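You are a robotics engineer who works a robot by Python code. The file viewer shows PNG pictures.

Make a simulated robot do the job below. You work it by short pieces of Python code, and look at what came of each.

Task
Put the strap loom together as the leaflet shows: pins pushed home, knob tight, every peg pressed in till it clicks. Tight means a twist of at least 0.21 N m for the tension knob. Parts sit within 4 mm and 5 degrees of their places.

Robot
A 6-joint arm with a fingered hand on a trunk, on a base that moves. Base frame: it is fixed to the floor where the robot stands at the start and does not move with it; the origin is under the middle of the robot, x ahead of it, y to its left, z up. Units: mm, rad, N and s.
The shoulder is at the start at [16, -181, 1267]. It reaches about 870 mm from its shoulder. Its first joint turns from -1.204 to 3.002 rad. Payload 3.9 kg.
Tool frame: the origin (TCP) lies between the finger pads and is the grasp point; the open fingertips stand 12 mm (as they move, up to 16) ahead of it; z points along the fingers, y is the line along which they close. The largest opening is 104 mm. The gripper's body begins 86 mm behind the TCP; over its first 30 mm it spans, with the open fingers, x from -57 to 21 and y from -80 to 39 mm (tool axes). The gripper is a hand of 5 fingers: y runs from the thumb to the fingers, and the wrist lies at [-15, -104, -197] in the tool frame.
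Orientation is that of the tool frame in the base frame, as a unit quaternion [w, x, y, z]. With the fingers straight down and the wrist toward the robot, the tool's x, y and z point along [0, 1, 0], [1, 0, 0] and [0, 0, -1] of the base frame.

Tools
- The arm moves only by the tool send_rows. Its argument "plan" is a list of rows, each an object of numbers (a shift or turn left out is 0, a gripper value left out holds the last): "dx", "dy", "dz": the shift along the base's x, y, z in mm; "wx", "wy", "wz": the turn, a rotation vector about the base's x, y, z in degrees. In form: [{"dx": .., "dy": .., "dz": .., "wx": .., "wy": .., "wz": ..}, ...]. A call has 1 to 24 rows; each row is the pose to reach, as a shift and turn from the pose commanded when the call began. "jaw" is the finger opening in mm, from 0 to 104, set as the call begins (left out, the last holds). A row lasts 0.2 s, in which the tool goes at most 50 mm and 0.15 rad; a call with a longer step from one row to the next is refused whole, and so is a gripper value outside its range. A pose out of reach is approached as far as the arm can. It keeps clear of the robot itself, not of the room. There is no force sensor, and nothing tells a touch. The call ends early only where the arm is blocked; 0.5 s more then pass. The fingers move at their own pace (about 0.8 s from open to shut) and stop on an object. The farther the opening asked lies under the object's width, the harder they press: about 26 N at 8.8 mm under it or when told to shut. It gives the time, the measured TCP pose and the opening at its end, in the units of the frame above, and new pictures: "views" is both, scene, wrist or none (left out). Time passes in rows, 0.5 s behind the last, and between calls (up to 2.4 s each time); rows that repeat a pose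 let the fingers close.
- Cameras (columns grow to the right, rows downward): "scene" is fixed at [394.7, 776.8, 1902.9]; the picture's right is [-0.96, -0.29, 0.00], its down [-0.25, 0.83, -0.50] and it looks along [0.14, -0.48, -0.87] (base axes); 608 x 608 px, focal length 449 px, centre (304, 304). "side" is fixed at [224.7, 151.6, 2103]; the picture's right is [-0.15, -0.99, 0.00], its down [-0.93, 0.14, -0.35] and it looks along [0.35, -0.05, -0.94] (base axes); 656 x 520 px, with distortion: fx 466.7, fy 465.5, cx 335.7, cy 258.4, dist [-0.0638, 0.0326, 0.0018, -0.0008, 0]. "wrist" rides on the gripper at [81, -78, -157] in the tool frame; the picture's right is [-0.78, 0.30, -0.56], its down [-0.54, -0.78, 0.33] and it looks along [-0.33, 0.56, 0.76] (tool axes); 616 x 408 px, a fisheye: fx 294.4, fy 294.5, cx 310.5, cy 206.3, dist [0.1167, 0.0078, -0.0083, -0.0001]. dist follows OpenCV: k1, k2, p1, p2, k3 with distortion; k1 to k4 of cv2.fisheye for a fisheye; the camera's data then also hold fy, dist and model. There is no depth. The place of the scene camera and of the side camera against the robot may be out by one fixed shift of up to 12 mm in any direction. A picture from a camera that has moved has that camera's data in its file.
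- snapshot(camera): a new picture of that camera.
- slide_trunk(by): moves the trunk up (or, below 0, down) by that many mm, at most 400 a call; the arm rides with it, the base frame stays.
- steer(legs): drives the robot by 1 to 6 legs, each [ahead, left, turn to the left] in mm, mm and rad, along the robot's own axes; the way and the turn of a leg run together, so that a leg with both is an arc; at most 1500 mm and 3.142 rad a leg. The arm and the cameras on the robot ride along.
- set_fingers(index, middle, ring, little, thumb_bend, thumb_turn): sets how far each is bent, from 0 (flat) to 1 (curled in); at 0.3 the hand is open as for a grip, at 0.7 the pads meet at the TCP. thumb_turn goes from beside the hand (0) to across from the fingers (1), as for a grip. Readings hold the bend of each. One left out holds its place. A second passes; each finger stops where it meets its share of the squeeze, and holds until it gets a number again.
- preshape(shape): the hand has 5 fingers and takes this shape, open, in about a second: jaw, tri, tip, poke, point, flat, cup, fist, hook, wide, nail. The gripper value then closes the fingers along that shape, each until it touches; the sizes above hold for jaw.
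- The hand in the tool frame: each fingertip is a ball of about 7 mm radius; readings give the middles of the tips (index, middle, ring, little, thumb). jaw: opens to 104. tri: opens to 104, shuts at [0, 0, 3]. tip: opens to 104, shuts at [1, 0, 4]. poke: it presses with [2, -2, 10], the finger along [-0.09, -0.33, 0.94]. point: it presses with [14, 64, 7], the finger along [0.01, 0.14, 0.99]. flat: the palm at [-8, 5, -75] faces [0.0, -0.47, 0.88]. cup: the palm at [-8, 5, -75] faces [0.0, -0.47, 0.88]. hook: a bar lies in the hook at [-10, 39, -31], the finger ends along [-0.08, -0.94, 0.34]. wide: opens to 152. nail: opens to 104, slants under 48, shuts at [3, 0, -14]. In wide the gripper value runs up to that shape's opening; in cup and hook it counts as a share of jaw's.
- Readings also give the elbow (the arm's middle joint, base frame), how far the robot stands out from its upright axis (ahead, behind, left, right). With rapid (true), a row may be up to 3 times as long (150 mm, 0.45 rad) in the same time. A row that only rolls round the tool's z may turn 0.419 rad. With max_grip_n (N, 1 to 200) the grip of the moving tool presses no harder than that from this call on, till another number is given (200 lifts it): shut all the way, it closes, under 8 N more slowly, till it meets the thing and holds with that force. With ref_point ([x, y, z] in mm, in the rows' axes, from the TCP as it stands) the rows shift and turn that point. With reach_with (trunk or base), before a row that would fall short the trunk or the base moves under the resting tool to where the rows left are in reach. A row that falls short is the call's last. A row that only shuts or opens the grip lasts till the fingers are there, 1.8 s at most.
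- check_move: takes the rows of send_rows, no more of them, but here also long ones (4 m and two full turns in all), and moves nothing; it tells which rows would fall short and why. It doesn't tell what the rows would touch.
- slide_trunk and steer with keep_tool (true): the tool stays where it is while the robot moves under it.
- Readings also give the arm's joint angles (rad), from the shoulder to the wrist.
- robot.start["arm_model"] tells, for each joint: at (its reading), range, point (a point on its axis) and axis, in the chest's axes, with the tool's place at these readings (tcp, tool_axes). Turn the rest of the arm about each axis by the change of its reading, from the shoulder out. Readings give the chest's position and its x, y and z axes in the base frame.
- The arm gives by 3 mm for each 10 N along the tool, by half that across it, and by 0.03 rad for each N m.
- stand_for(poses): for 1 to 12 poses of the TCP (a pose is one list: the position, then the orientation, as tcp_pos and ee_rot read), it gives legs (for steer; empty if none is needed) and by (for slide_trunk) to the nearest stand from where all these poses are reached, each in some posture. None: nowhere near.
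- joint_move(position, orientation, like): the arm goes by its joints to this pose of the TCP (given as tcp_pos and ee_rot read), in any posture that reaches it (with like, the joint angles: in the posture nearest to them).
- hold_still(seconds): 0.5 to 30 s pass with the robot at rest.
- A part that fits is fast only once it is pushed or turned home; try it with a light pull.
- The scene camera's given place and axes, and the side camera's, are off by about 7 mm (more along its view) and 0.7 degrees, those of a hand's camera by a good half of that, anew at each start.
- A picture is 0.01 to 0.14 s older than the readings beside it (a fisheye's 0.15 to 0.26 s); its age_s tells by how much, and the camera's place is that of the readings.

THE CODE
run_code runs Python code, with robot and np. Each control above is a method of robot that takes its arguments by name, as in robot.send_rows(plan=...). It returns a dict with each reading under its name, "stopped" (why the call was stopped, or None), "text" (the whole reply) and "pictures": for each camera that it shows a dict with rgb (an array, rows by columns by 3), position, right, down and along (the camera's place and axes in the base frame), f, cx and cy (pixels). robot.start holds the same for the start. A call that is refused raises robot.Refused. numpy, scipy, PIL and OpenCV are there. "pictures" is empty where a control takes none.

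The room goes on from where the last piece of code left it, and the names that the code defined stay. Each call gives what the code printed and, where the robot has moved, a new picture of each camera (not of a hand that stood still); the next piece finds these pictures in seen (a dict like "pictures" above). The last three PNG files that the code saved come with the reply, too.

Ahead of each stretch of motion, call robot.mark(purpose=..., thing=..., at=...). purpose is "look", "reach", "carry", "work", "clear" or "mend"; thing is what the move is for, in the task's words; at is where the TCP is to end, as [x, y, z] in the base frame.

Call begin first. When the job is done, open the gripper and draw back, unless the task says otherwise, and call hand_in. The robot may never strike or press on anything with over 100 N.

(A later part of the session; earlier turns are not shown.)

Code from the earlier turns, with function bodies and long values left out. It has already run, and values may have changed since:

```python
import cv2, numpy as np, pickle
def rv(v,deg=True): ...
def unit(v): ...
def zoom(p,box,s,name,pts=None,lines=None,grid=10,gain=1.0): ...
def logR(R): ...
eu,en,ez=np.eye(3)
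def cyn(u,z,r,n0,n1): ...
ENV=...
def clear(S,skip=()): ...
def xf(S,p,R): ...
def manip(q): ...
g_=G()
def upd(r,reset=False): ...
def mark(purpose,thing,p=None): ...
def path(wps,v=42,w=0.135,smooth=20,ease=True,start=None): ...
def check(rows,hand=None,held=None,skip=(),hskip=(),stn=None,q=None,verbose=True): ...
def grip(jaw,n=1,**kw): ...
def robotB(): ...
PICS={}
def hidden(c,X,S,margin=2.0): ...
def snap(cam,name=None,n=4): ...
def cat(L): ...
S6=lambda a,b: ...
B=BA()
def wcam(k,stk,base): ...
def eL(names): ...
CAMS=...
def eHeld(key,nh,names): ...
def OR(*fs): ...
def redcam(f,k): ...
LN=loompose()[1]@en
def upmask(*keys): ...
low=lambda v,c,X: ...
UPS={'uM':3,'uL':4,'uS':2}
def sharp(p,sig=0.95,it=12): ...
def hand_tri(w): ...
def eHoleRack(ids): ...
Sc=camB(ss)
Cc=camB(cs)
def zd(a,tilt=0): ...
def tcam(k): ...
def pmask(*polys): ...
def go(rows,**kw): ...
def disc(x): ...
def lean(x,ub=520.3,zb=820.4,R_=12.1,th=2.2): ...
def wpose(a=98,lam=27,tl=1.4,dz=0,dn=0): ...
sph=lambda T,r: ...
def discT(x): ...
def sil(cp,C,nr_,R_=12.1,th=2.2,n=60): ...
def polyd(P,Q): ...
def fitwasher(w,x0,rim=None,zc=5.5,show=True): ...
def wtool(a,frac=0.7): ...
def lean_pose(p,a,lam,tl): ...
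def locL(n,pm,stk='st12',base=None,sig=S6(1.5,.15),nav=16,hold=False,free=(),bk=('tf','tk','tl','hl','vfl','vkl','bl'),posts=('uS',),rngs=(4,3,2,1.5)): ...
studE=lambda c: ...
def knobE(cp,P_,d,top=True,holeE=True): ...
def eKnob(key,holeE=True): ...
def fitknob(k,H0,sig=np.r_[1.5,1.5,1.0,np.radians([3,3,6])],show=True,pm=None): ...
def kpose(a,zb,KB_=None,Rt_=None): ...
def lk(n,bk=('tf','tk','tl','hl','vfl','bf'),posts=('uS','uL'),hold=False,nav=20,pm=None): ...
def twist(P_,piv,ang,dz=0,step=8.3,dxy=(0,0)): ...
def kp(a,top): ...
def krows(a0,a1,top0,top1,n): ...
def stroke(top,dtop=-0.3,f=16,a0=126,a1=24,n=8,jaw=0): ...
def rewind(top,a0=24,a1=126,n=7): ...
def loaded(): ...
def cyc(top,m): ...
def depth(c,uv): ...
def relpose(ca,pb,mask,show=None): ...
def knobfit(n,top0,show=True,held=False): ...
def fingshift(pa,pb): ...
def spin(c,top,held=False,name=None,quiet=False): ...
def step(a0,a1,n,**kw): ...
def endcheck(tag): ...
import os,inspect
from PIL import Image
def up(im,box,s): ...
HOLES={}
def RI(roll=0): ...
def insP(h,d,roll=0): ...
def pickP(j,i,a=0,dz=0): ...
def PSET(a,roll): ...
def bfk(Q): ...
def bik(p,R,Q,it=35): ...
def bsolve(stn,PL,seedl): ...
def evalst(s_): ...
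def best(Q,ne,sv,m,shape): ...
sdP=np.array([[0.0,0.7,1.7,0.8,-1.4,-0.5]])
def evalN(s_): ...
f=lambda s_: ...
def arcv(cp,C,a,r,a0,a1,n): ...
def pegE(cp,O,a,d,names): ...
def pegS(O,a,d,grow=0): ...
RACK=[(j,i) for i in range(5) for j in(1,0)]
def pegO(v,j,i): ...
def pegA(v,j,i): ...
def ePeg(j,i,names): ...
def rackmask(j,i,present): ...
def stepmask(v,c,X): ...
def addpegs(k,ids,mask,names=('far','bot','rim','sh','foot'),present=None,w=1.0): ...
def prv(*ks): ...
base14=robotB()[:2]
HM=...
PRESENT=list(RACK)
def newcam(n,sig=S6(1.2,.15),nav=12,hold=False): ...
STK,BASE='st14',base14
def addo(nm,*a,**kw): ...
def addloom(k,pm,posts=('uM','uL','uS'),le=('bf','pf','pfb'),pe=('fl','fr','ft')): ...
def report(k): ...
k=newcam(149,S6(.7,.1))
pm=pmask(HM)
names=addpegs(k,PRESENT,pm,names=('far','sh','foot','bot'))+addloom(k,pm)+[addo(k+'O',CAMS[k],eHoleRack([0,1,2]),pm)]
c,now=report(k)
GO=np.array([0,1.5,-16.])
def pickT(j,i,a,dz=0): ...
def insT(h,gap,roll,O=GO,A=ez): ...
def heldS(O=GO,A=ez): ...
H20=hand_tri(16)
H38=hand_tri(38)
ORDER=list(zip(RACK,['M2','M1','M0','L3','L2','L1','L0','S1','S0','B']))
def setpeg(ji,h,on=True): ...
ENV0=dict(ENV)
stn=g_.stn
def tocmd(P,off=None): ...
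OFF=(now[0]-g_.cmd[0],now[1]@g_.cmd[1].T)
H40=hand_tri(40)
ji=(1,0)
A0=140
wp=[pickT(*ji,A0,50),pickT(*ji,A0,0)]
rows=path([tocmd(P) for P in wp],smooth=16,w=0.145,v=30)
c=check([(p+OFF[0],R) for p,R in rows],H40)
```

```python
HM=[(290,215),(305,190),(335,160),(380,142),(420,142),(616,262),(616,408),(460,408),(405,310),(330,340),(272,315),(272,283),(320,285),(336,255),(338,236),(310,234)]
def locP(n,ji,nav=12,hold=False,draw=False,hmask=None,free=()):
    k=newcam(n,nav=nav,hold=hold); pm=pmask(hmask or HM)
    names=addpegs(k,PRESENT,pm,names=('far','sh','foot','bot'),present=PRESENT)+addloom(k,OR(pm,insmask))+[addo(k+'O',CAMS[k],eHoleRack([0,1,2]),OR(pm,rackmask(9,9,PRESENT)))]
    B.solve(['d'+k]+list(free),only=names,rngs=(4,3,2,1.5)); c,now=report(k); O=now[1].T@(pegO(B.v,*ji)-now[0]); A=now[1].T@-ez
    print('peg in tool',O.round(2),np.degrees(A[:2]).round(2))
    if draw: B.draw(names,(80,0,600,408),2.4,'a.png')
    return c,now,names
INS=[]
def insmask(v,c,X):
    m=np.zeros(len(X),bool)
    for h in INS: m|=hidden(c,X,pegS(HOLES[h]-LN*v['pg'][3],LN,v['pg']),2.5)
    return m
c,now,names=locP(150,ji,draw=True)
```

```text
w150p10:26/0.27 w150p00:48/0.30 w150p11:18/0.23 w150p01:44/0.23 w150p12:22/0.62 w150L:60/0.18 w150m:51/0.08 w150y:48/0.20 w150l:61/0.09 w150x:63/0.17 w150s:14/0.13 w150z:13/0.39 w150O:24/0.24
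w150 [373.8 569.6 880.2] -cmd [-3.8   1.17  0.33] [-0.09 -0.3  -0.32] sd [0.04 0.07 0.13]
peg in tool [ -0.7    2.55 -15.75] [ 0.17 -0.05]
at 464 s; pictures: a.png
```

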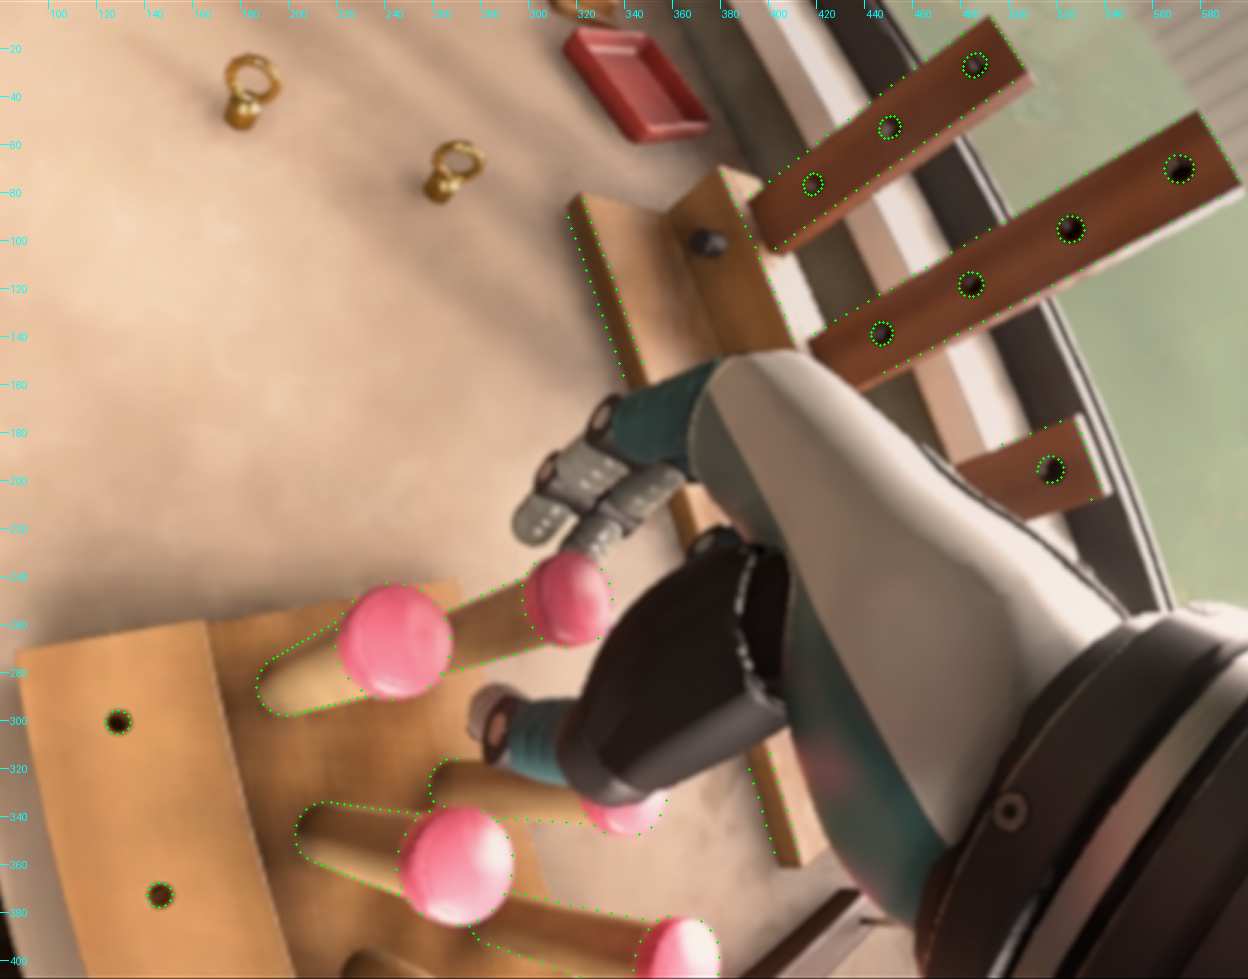

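```python
r=grip(0); print(np.round(r['fingertips'],1),r['bend'])
k=newcam(151)
Image.fromarray(np.hstack([up(sharp(PICS['w150']),(200,170,380,340),4),up(sharp(PICS['w151']),(200,170,380,340),4)])).save('a.png')
```

```text
t=465.7 tcp=[378.  570.8 879. ] err=[ 0.4  2.3 -0.9] [ 0.06 -0.16 -0.09]deg open=9.9 q=[ 0.28  0.66  1.63  0.9  -1.26 -0.38] stop=None
[[ 11.2   8.5   3. ]
 [ -7.5  12.3   3.8]
 [-24.9  -7.  -60.9]
 [-36.4  -7.4 -65.8]
 [ -0.4 -14.    1.8]] [0.69, 0.66, 0.99, 0.99, 0.63, 1.0]
at 466 s; pictures: scene, wrist, side, a.png
```

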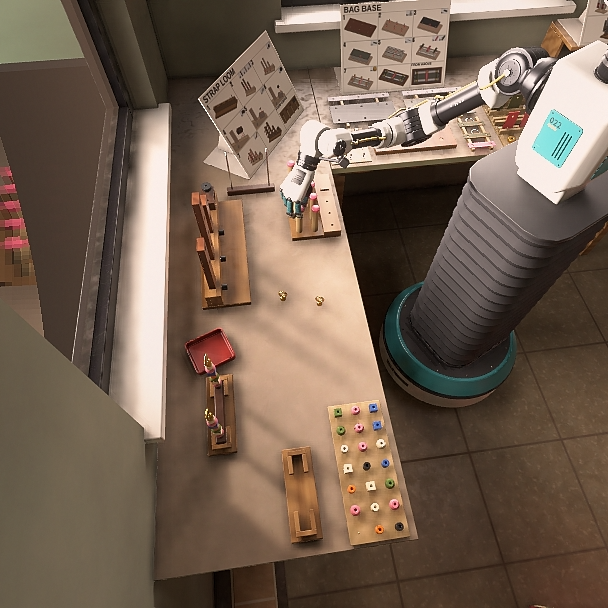

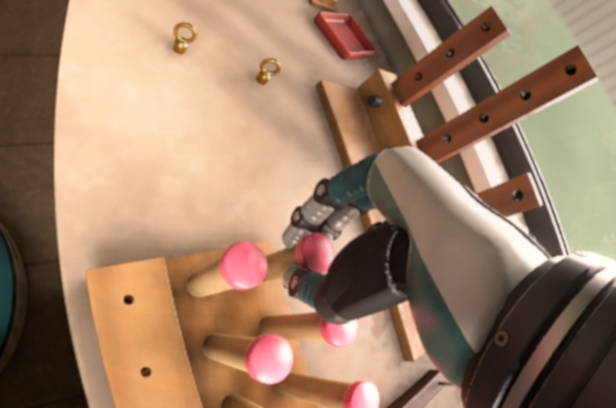

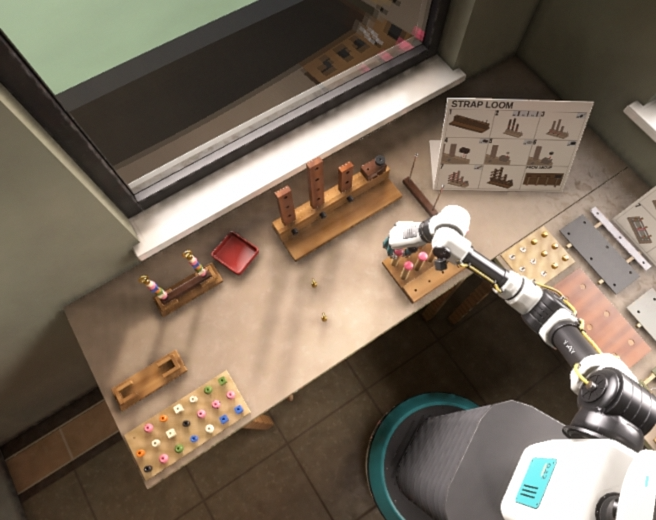

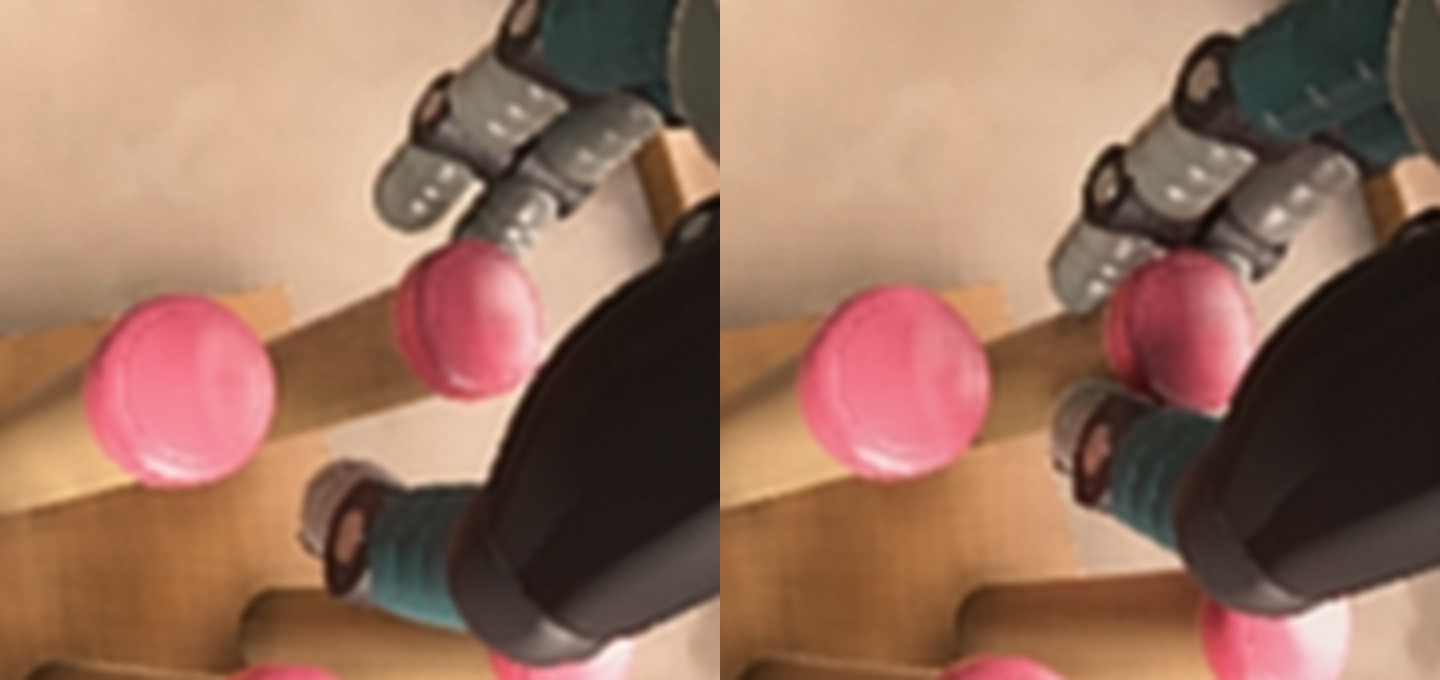

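```python
p0,R0=g_.cmd; s=np.array([-0.9,1.6,0])
rows=[(p0+s+ez*z,R0) for z in(3,10,22,38,50)]
mark('carry','peg 1',tocmd(insT('M2',22,135))[0]); r=go(rows); print(np.round(r['fingertips'],1))
k=newcam(152,nav=16)
Image.fromarray(up(sharp(PICS['w152']),(130,170,380,360),5)).save('a.png')
```

```text
t=467.2 tcp=[375.6 571.  929.4] err=[-1.1  0.9 -0.5] [-0.   -0.26 -0.09]deg open=9.2 q=[ 0.32  0.71  1.72  0.93 -1.36 -0.3 ] stop=None
[[  9.9   9.2   4.4]
 [ -8.9  11.8   4.8]
 [-24.9  -5.  -64.4]
 [-36.6  -5.9 -71.2]
 [ -0.4 -14.    1.8]]
at 467 s; pictures: scene, wrist, side, a.png
```

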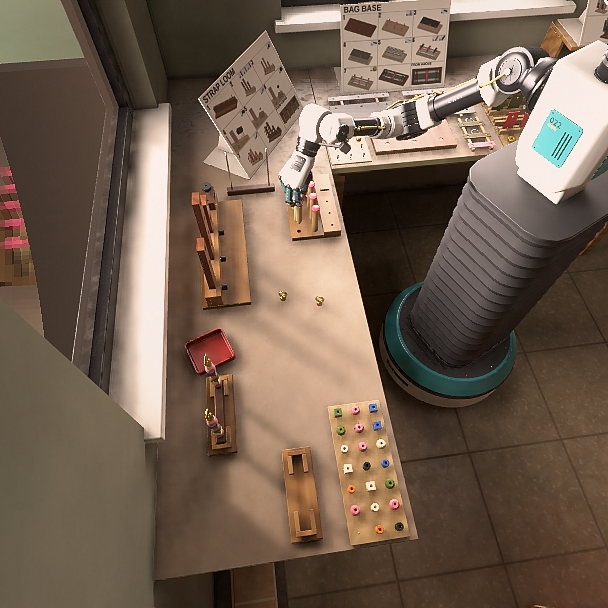

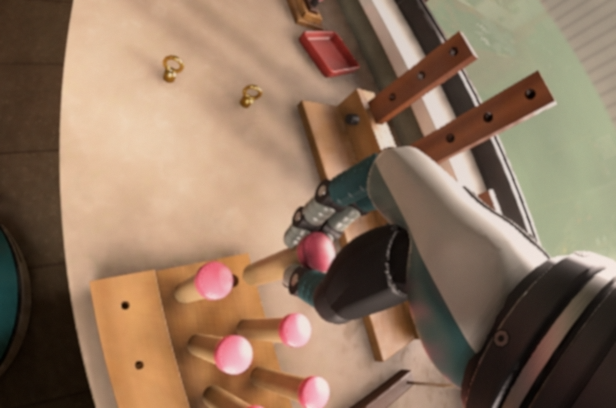

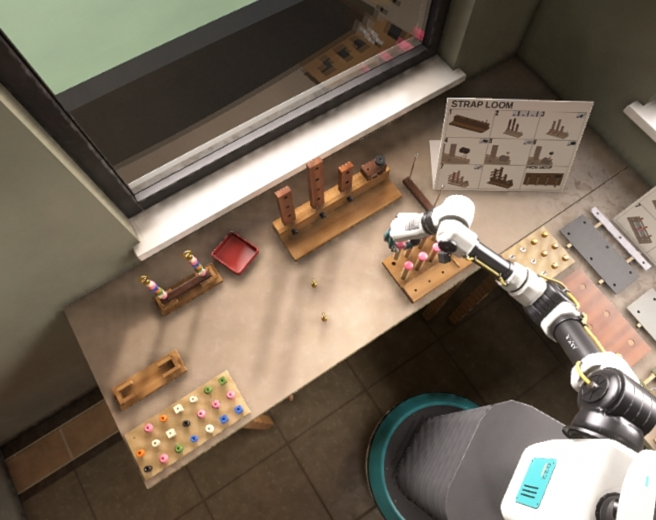

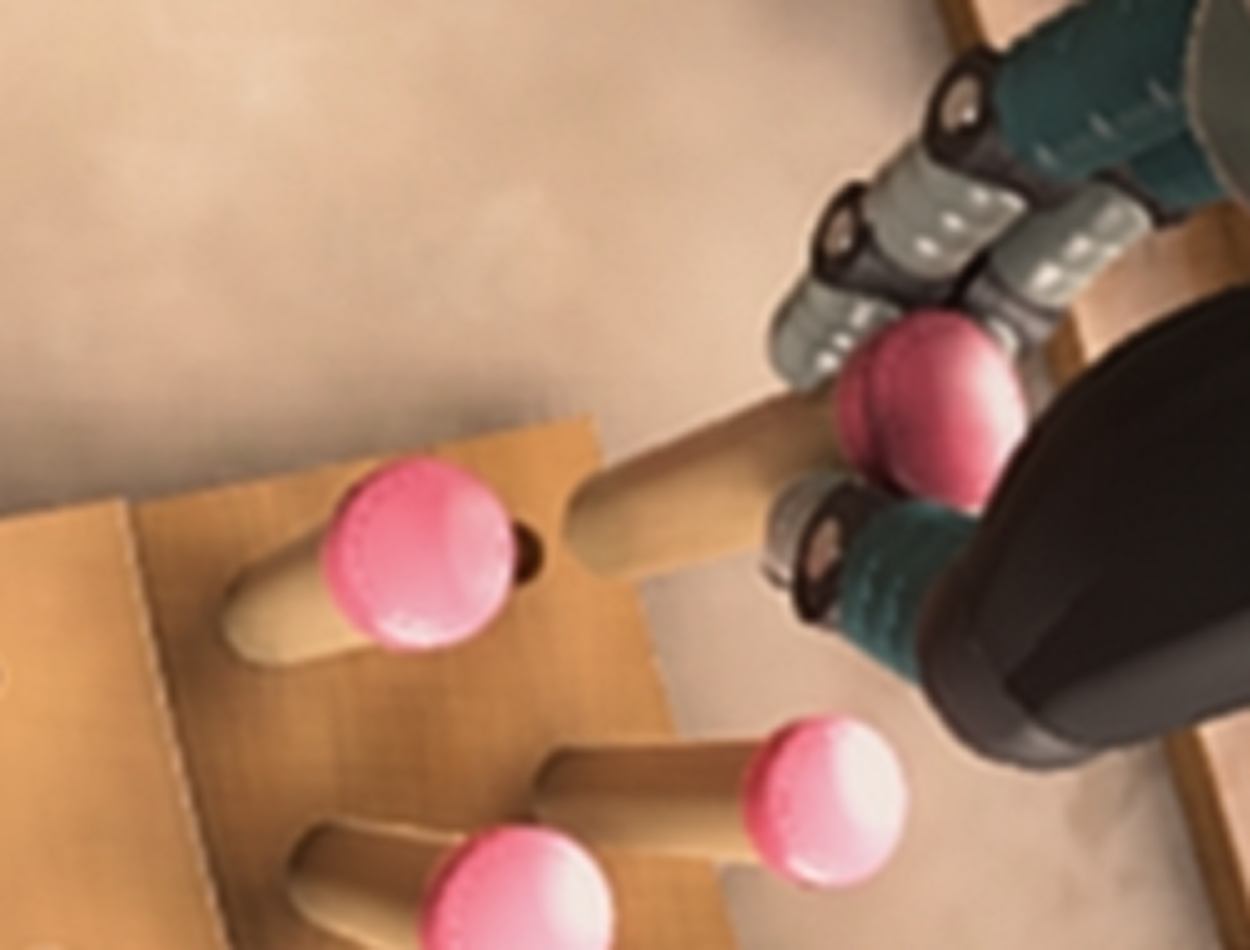

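```python
PRESENT.remove(ji)
def hpOA(x): return x[:3],unit(np.r_[np.tan(np.radians(x[3:5])),1])
def eHP(key,names): return lambda v,c:cat(pegE(c['position'],*hpOA(v[key]),v['pg'],names))
FM=[[(281,240),(290,215),(305,190),(335,160),(380,142),(420,142),(616,262),(616,408),(460,408),(405,310),(330,328),(282,292),(281,268),(293,262),(305,264),(322,272),(332,262),(340,250),(335,228),(312,226),(300,238),(297,251),(286,252)]]
def tipc(r=None):
    T=np.array((r or g_.r)['fingertips'])[[0,1,4],:2]; A=2*(T[1:]-T[0]); c=np.linalg.solve(A,(T[1:]**2).sum(1)-(T[0]**2).sum()); return c,np.linalg.norm(T[0]-c)
def fithp(k,key,x0,sg=(1,1,1.5,2,2),names=('far','bot','sh','foot'),rngs=(4,3,2,1.5),mask=None,draw=None):
    B.par(key,x0,sg); nm=addo(k+'H',tcam(k),eHP(key,names),mask or pmask(*FM)); B.solve([key],only=[nm],rngs=rngs); prv(key); O,A=hpOA(B.v[key]); print('shoulder',(O+A*B.v['pg'][3]).round(2),'axis at tips',(O+A*(3.5-O[2]))[:2].round(2),'tips',tipc()[0].round(2),tipc()[1].round(2))
    if draw: B.draw([nm],(220,210,350,310),10,draw)
    return O,A
O,A=fithp('w152','h152',[-0.3,0.2,-16,0,0],draw='a.png')
s=snap('side','s152',n=12); c_=snap('scene','c152',n=12)
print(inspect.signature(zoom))
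Image.fromarray(np.hstack([up(sharp(c_),(270,160,330,245),10),up(sharp(s),(370,210,440,295),10)])).save('b.png')
```

```text
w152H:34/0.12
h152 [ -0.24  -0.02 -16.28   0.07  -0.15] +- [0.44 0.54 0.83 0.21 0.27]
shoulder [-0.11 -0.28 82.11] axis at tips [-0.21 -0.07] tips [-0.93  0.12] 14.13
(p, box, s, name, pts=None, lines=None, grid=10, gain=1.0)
at 467 s; pictures: a.png, b.png
```

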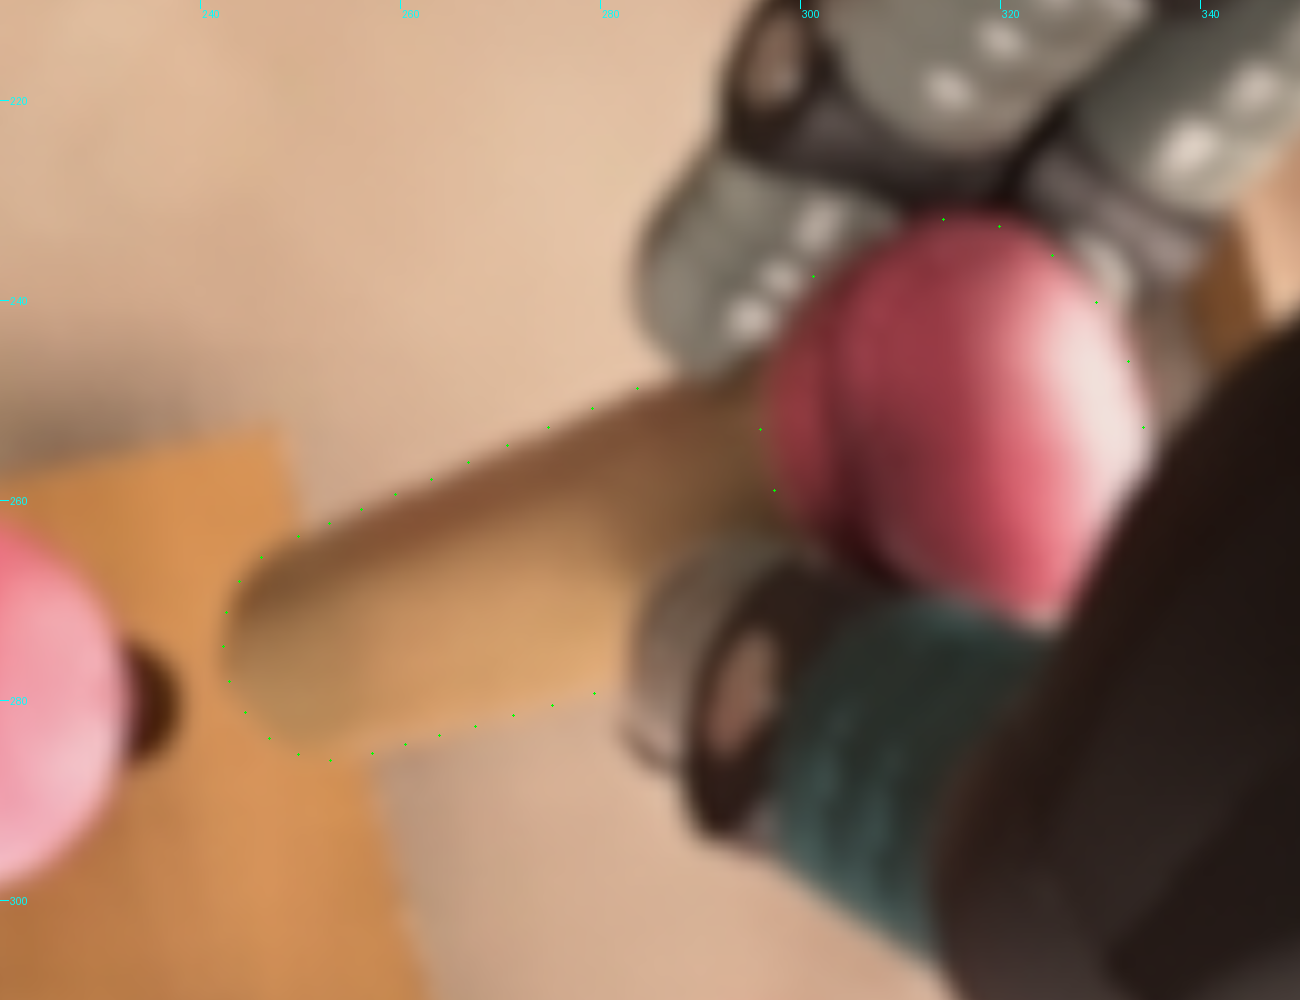

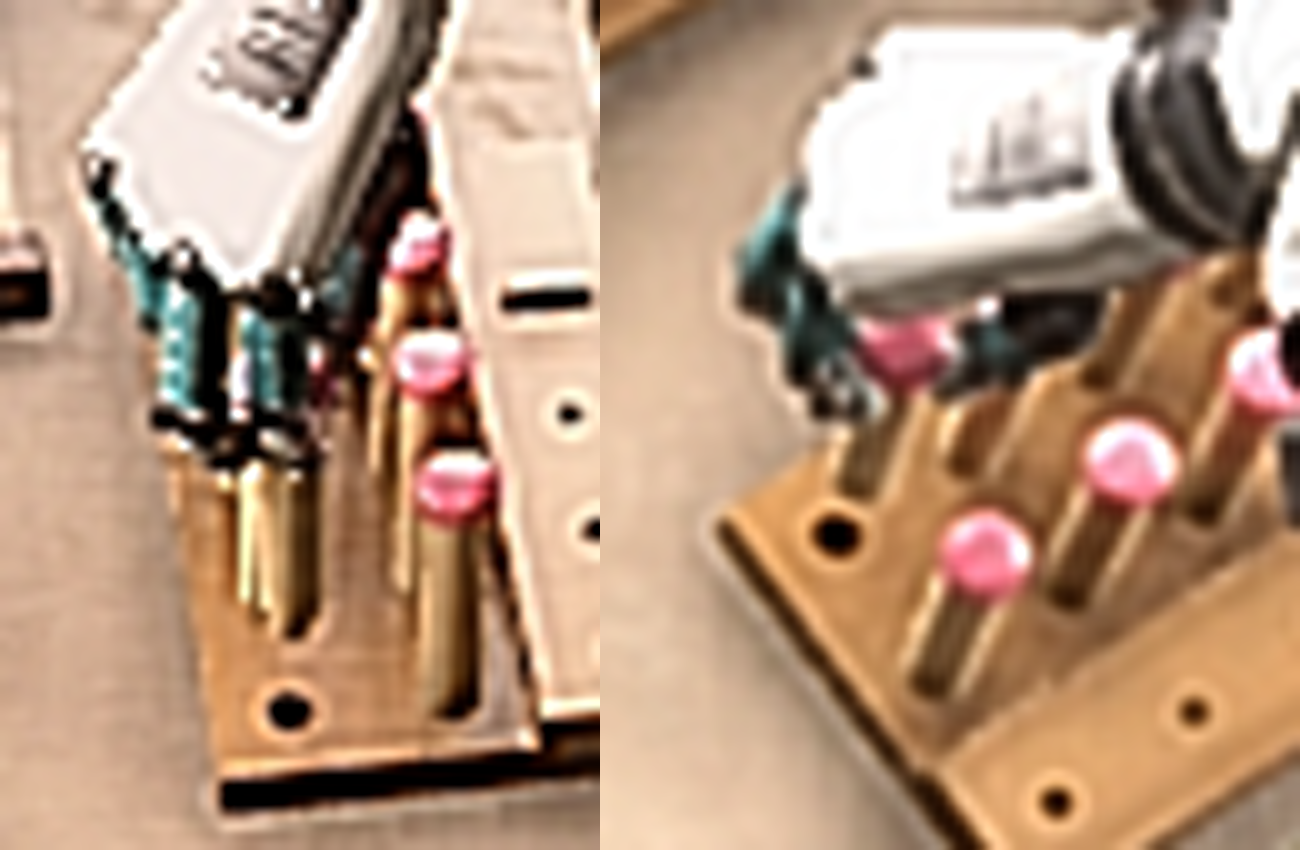

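```python
def carry(h,ro,O,A,gap=24,off=None,lift=None,send_=True,via=None,minh=10):
    wp=([] if lift is None else lift)+([] if via is None else via)+[tocmd(insT(h,70,ro,O,A),off),tocmd(insT(h,gap,ro,O,A),off)]
    rows=path(wp,smooth=30,w=0.145,v=44); d=(off or OFF)[0]; k0=0 if lift is None else 3
    c=check(rows,H20); c2=check([(p+d,R) for p,R in rows[k0:-1]],H20,heldS(O,A),verbose=False); print('true: hand',c2['hand'],'held',c2['held'])
    ok=c['e']<1 and c['sv'].max()<-20 and c['marg']>0.08 and c2['hand'][0]>minh and c2['held'][0]>8 and c['arm'][0]>25
    if send_ and ok: r=go(rows)
    elif send_: raise RuntimeError('plan not sent')
    return rows
OFF=(np.array([-4.,1.8,0.2]),OFF[1])
h='M2'; RO_=135
rows=carry(h,RO_,O,A); print(np.round(g_.r['fingertips'],1))
```

```text
rows=16 ikerr=0.0 marg=0.26 sv=-96..-77 dq=0.15 arm=(162.4, 'bench2', 0) hand=(35.8, 'pgh11', 91, 0) held=(1000000000.0,) qend=[ 0.63  0.04  1.31  0.11 -0.78 -2.32]
true: hand (38.6, 'pgh00', 91, 0) held (28.8, 'upM', 14)
t=471.1 tcp=[ 181.2  725.1 1001.7] err=[0.5 1.4 0.3] [ 0.2  -0.04 -0.01]deg open=9.5 q=[ 0.63  0.04  1.31  0.1  -0.78 -2.32] stop=None
[[  9.1   7.    3. ]
 [ -8.9  11.8   4.8]
 [-24.8  -4.3 -65.8]
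 [-37.4  -5.5 -70.7]
 [ -1.1 -14.8   3.2]]
at 471 s; pictures: scene, wrist, side
```

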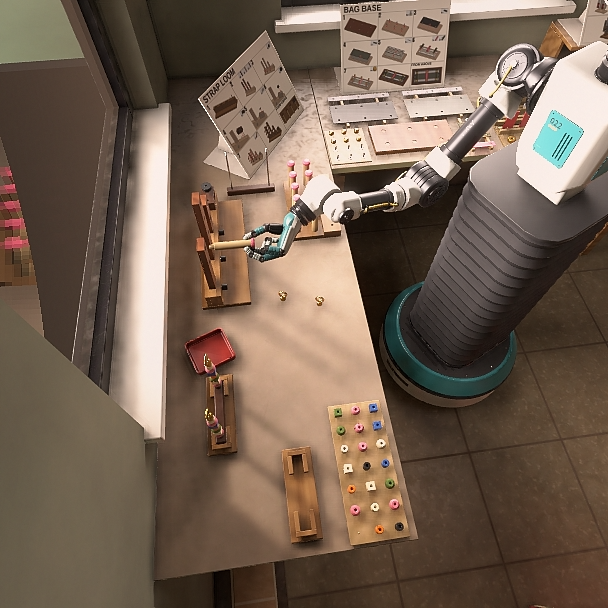

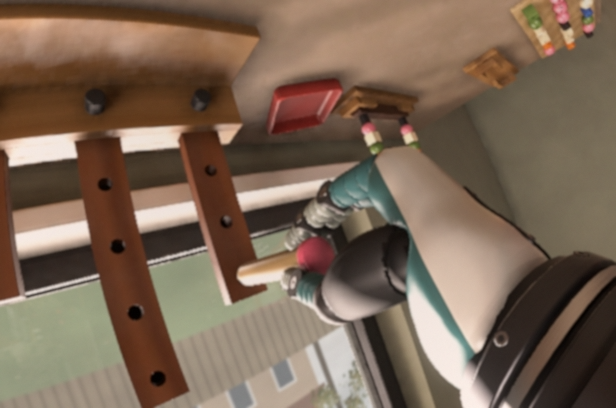

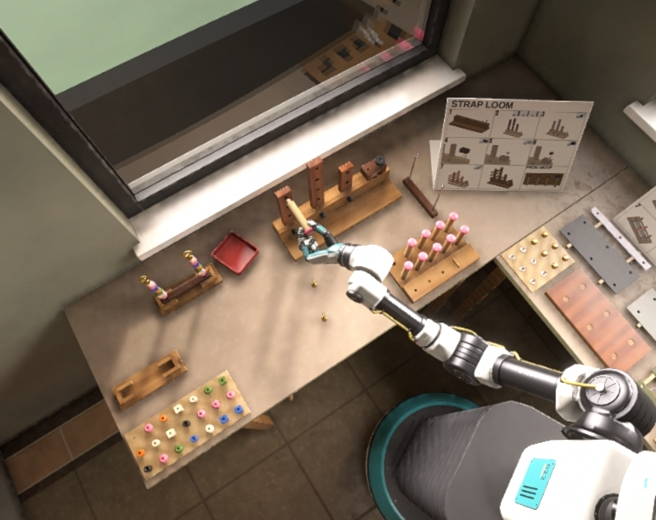

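```python
k=newcam(153,nav=20); s=snap('side','s153',n=16); c_=snap('scene','c153',n=16)
HM2=[(281,240),(290,215),(305,190),(335,160),(380,142),(420,142),(616,262),(616,408),(460,408),(405,310),(330,328),(282,292)]
def heldmask(O,A): return lambda v,c,X:hidden(c,X,xf(heldS(O,A),*c['tcpc']),3)
names=addloom(k,OR(pmask(HM2),heldmask(O,A),insmask))
B.solve(['d'+k],only=names,rngs=(5,3,2,1.5)); c,now=report(k)
O,A=fithp(k,'h153',B.v['h152'],draw=None)
a=B.draw(names,(0,0,330,408),2.5); 
Image.fromarray(np.hstack([up(sharp(c_),(185,225,275,265),14)])).save('b.png')
Image.fromarray(up(sharp(PICS[k]),(210,220,350,320),9)).save('a.png'); B.draw(names,(0,0,330,408),2.5,'c.png');
```

```text
w153L:66/0.16 w153m:48/0.10 w153y:33/0.10 w153l:63/0.09 w153x:62/0.15 w153s:13/0.27 w153z:0/-1.00
w153 [ 177.4  726.4 1002.3] -cmd [-3.22  2.69  0.96] [ 0.17 -0.   -0.16] sd [0.16 0.23 0.22]
w153H:27/0.50
h153 [ -0.55  -0.81 -15.89   0.82   0.53] +- [0.48 0.58 0.87 0.33 0.35]
shoulder [ 0.86  0.09 82.49] axis at tips [-0.28 -0.63] tips [-2.62 -0.8 ] 14.08
at 471 s; pictures: b.png, a.png, c.png
```

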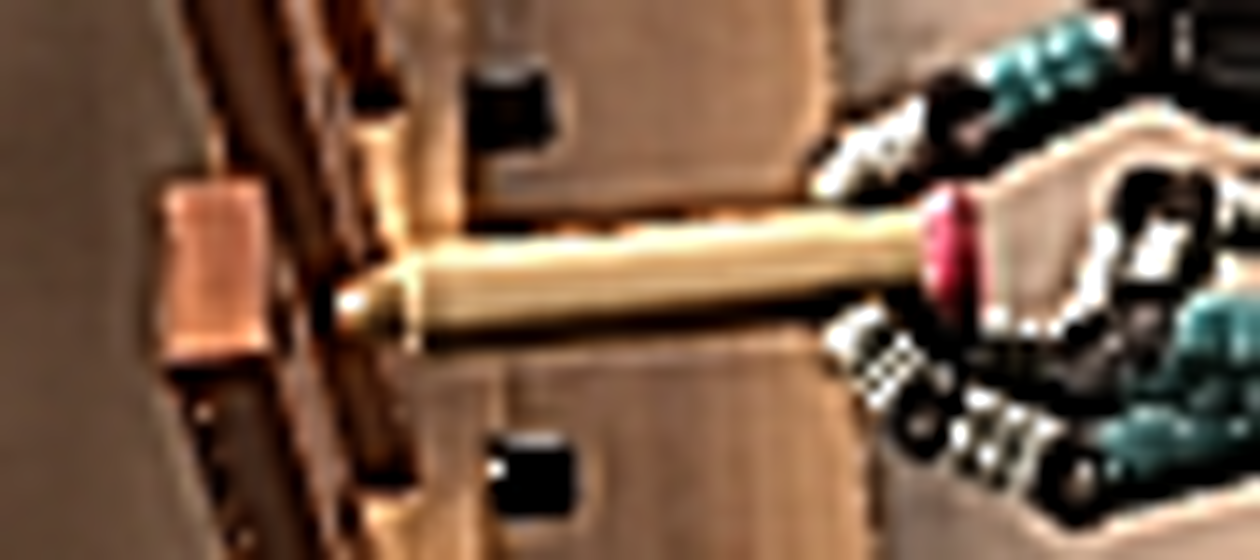

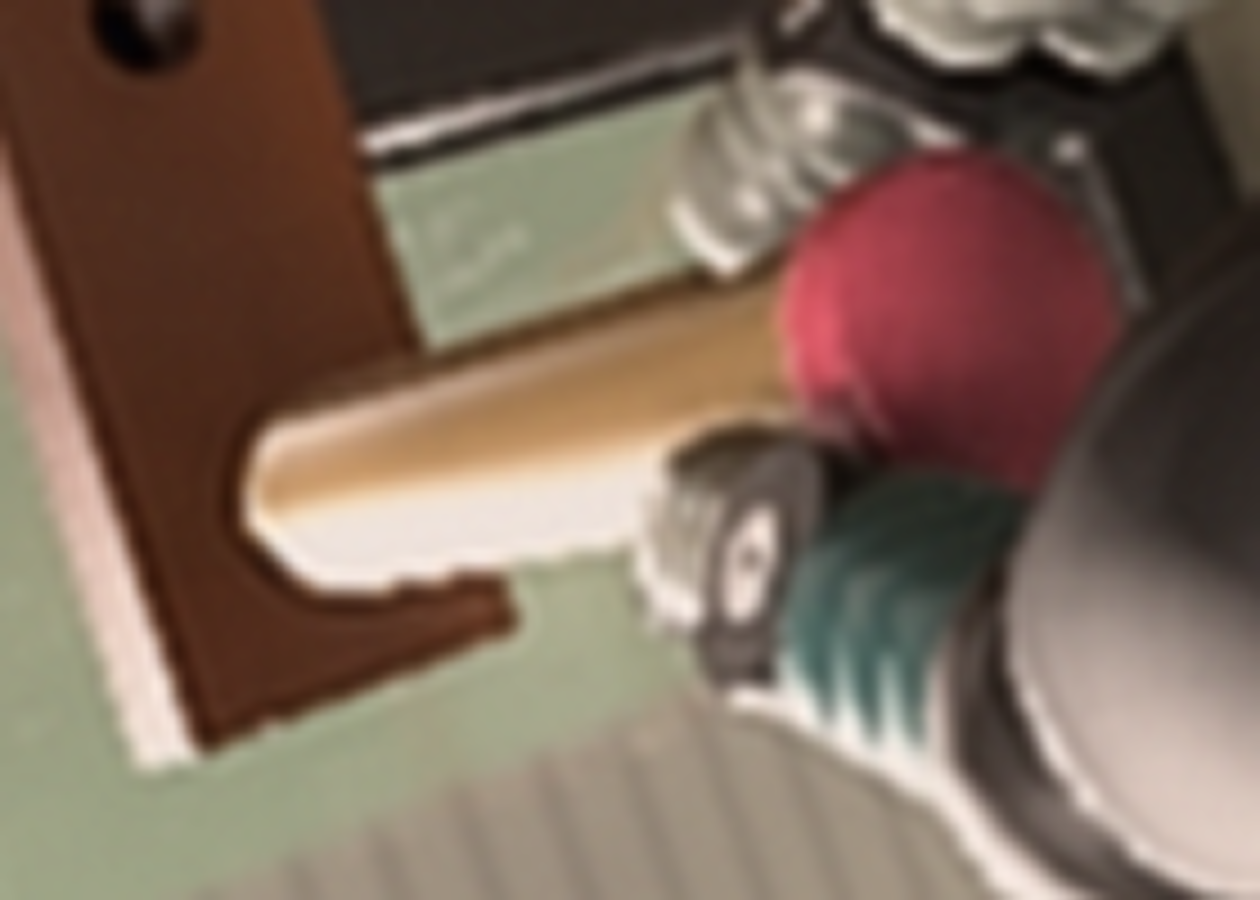

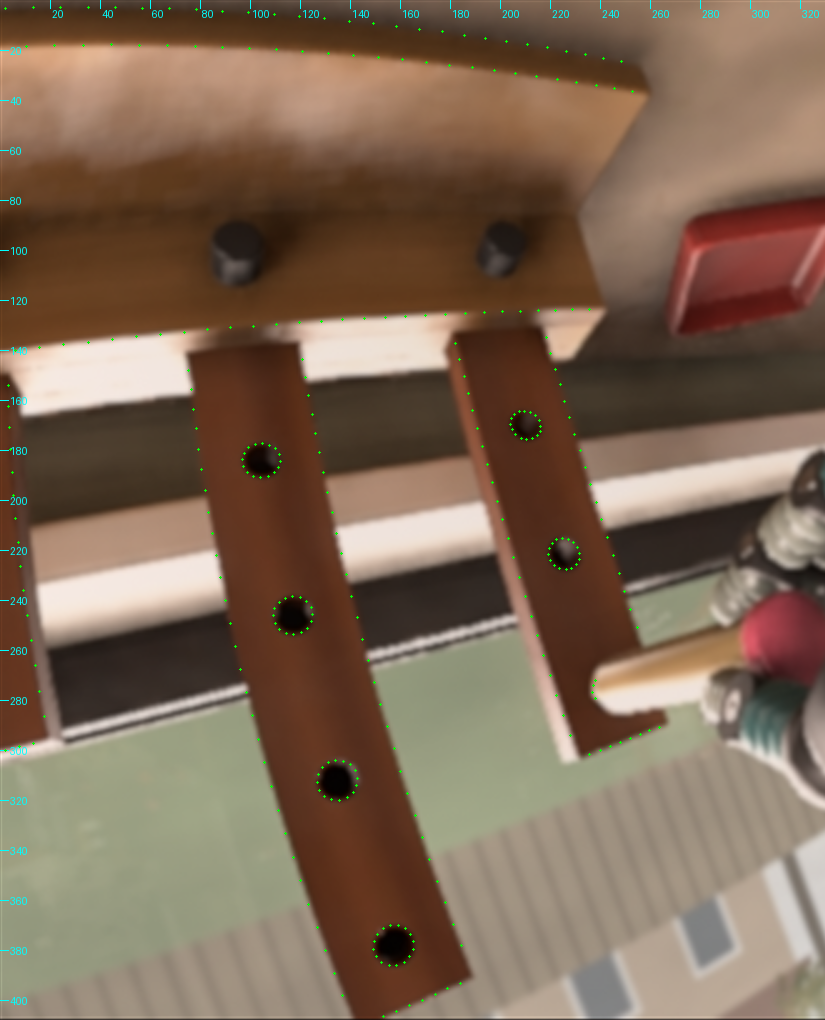

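```python
O,A=fithp(k,'h153',[-0.5,-0.3,-16,2,-1.5],sg=(1,1,1.5,3,3),draw='a.png')
Image.fromarray(np.vstack([up(c_['rgb'],(195,228,265,260),16),up(s['rgb'],(265,185,335,240),16)])).save('b.png')
Image.fromarray(np.vstack([up(PICS['w152']['rgb'],(225,220,345,300),9),up(PICS['w153']['rgb'],(225,220,345,300),9)])).save('c.png')
print(type(Sc),type(Cc)); 
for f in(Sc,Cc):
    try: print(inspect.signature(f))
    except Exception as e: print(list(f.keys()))
```

```text
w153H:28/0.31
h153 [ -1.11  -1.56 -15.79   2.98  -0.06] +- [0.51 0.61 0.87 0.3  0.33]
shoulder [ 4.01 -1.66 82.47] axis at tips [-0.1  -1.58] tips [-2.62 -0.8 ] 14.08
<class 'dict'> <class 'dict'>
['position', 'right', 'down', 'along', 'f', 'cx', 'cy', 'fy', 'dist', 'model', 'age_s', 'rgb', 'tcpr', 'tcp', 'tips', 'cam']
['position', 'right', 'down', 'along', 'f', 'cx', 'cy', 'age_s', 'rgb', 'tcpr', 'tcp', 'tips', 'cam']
at 471 s; pictures: a.png, b.png, c.png
```

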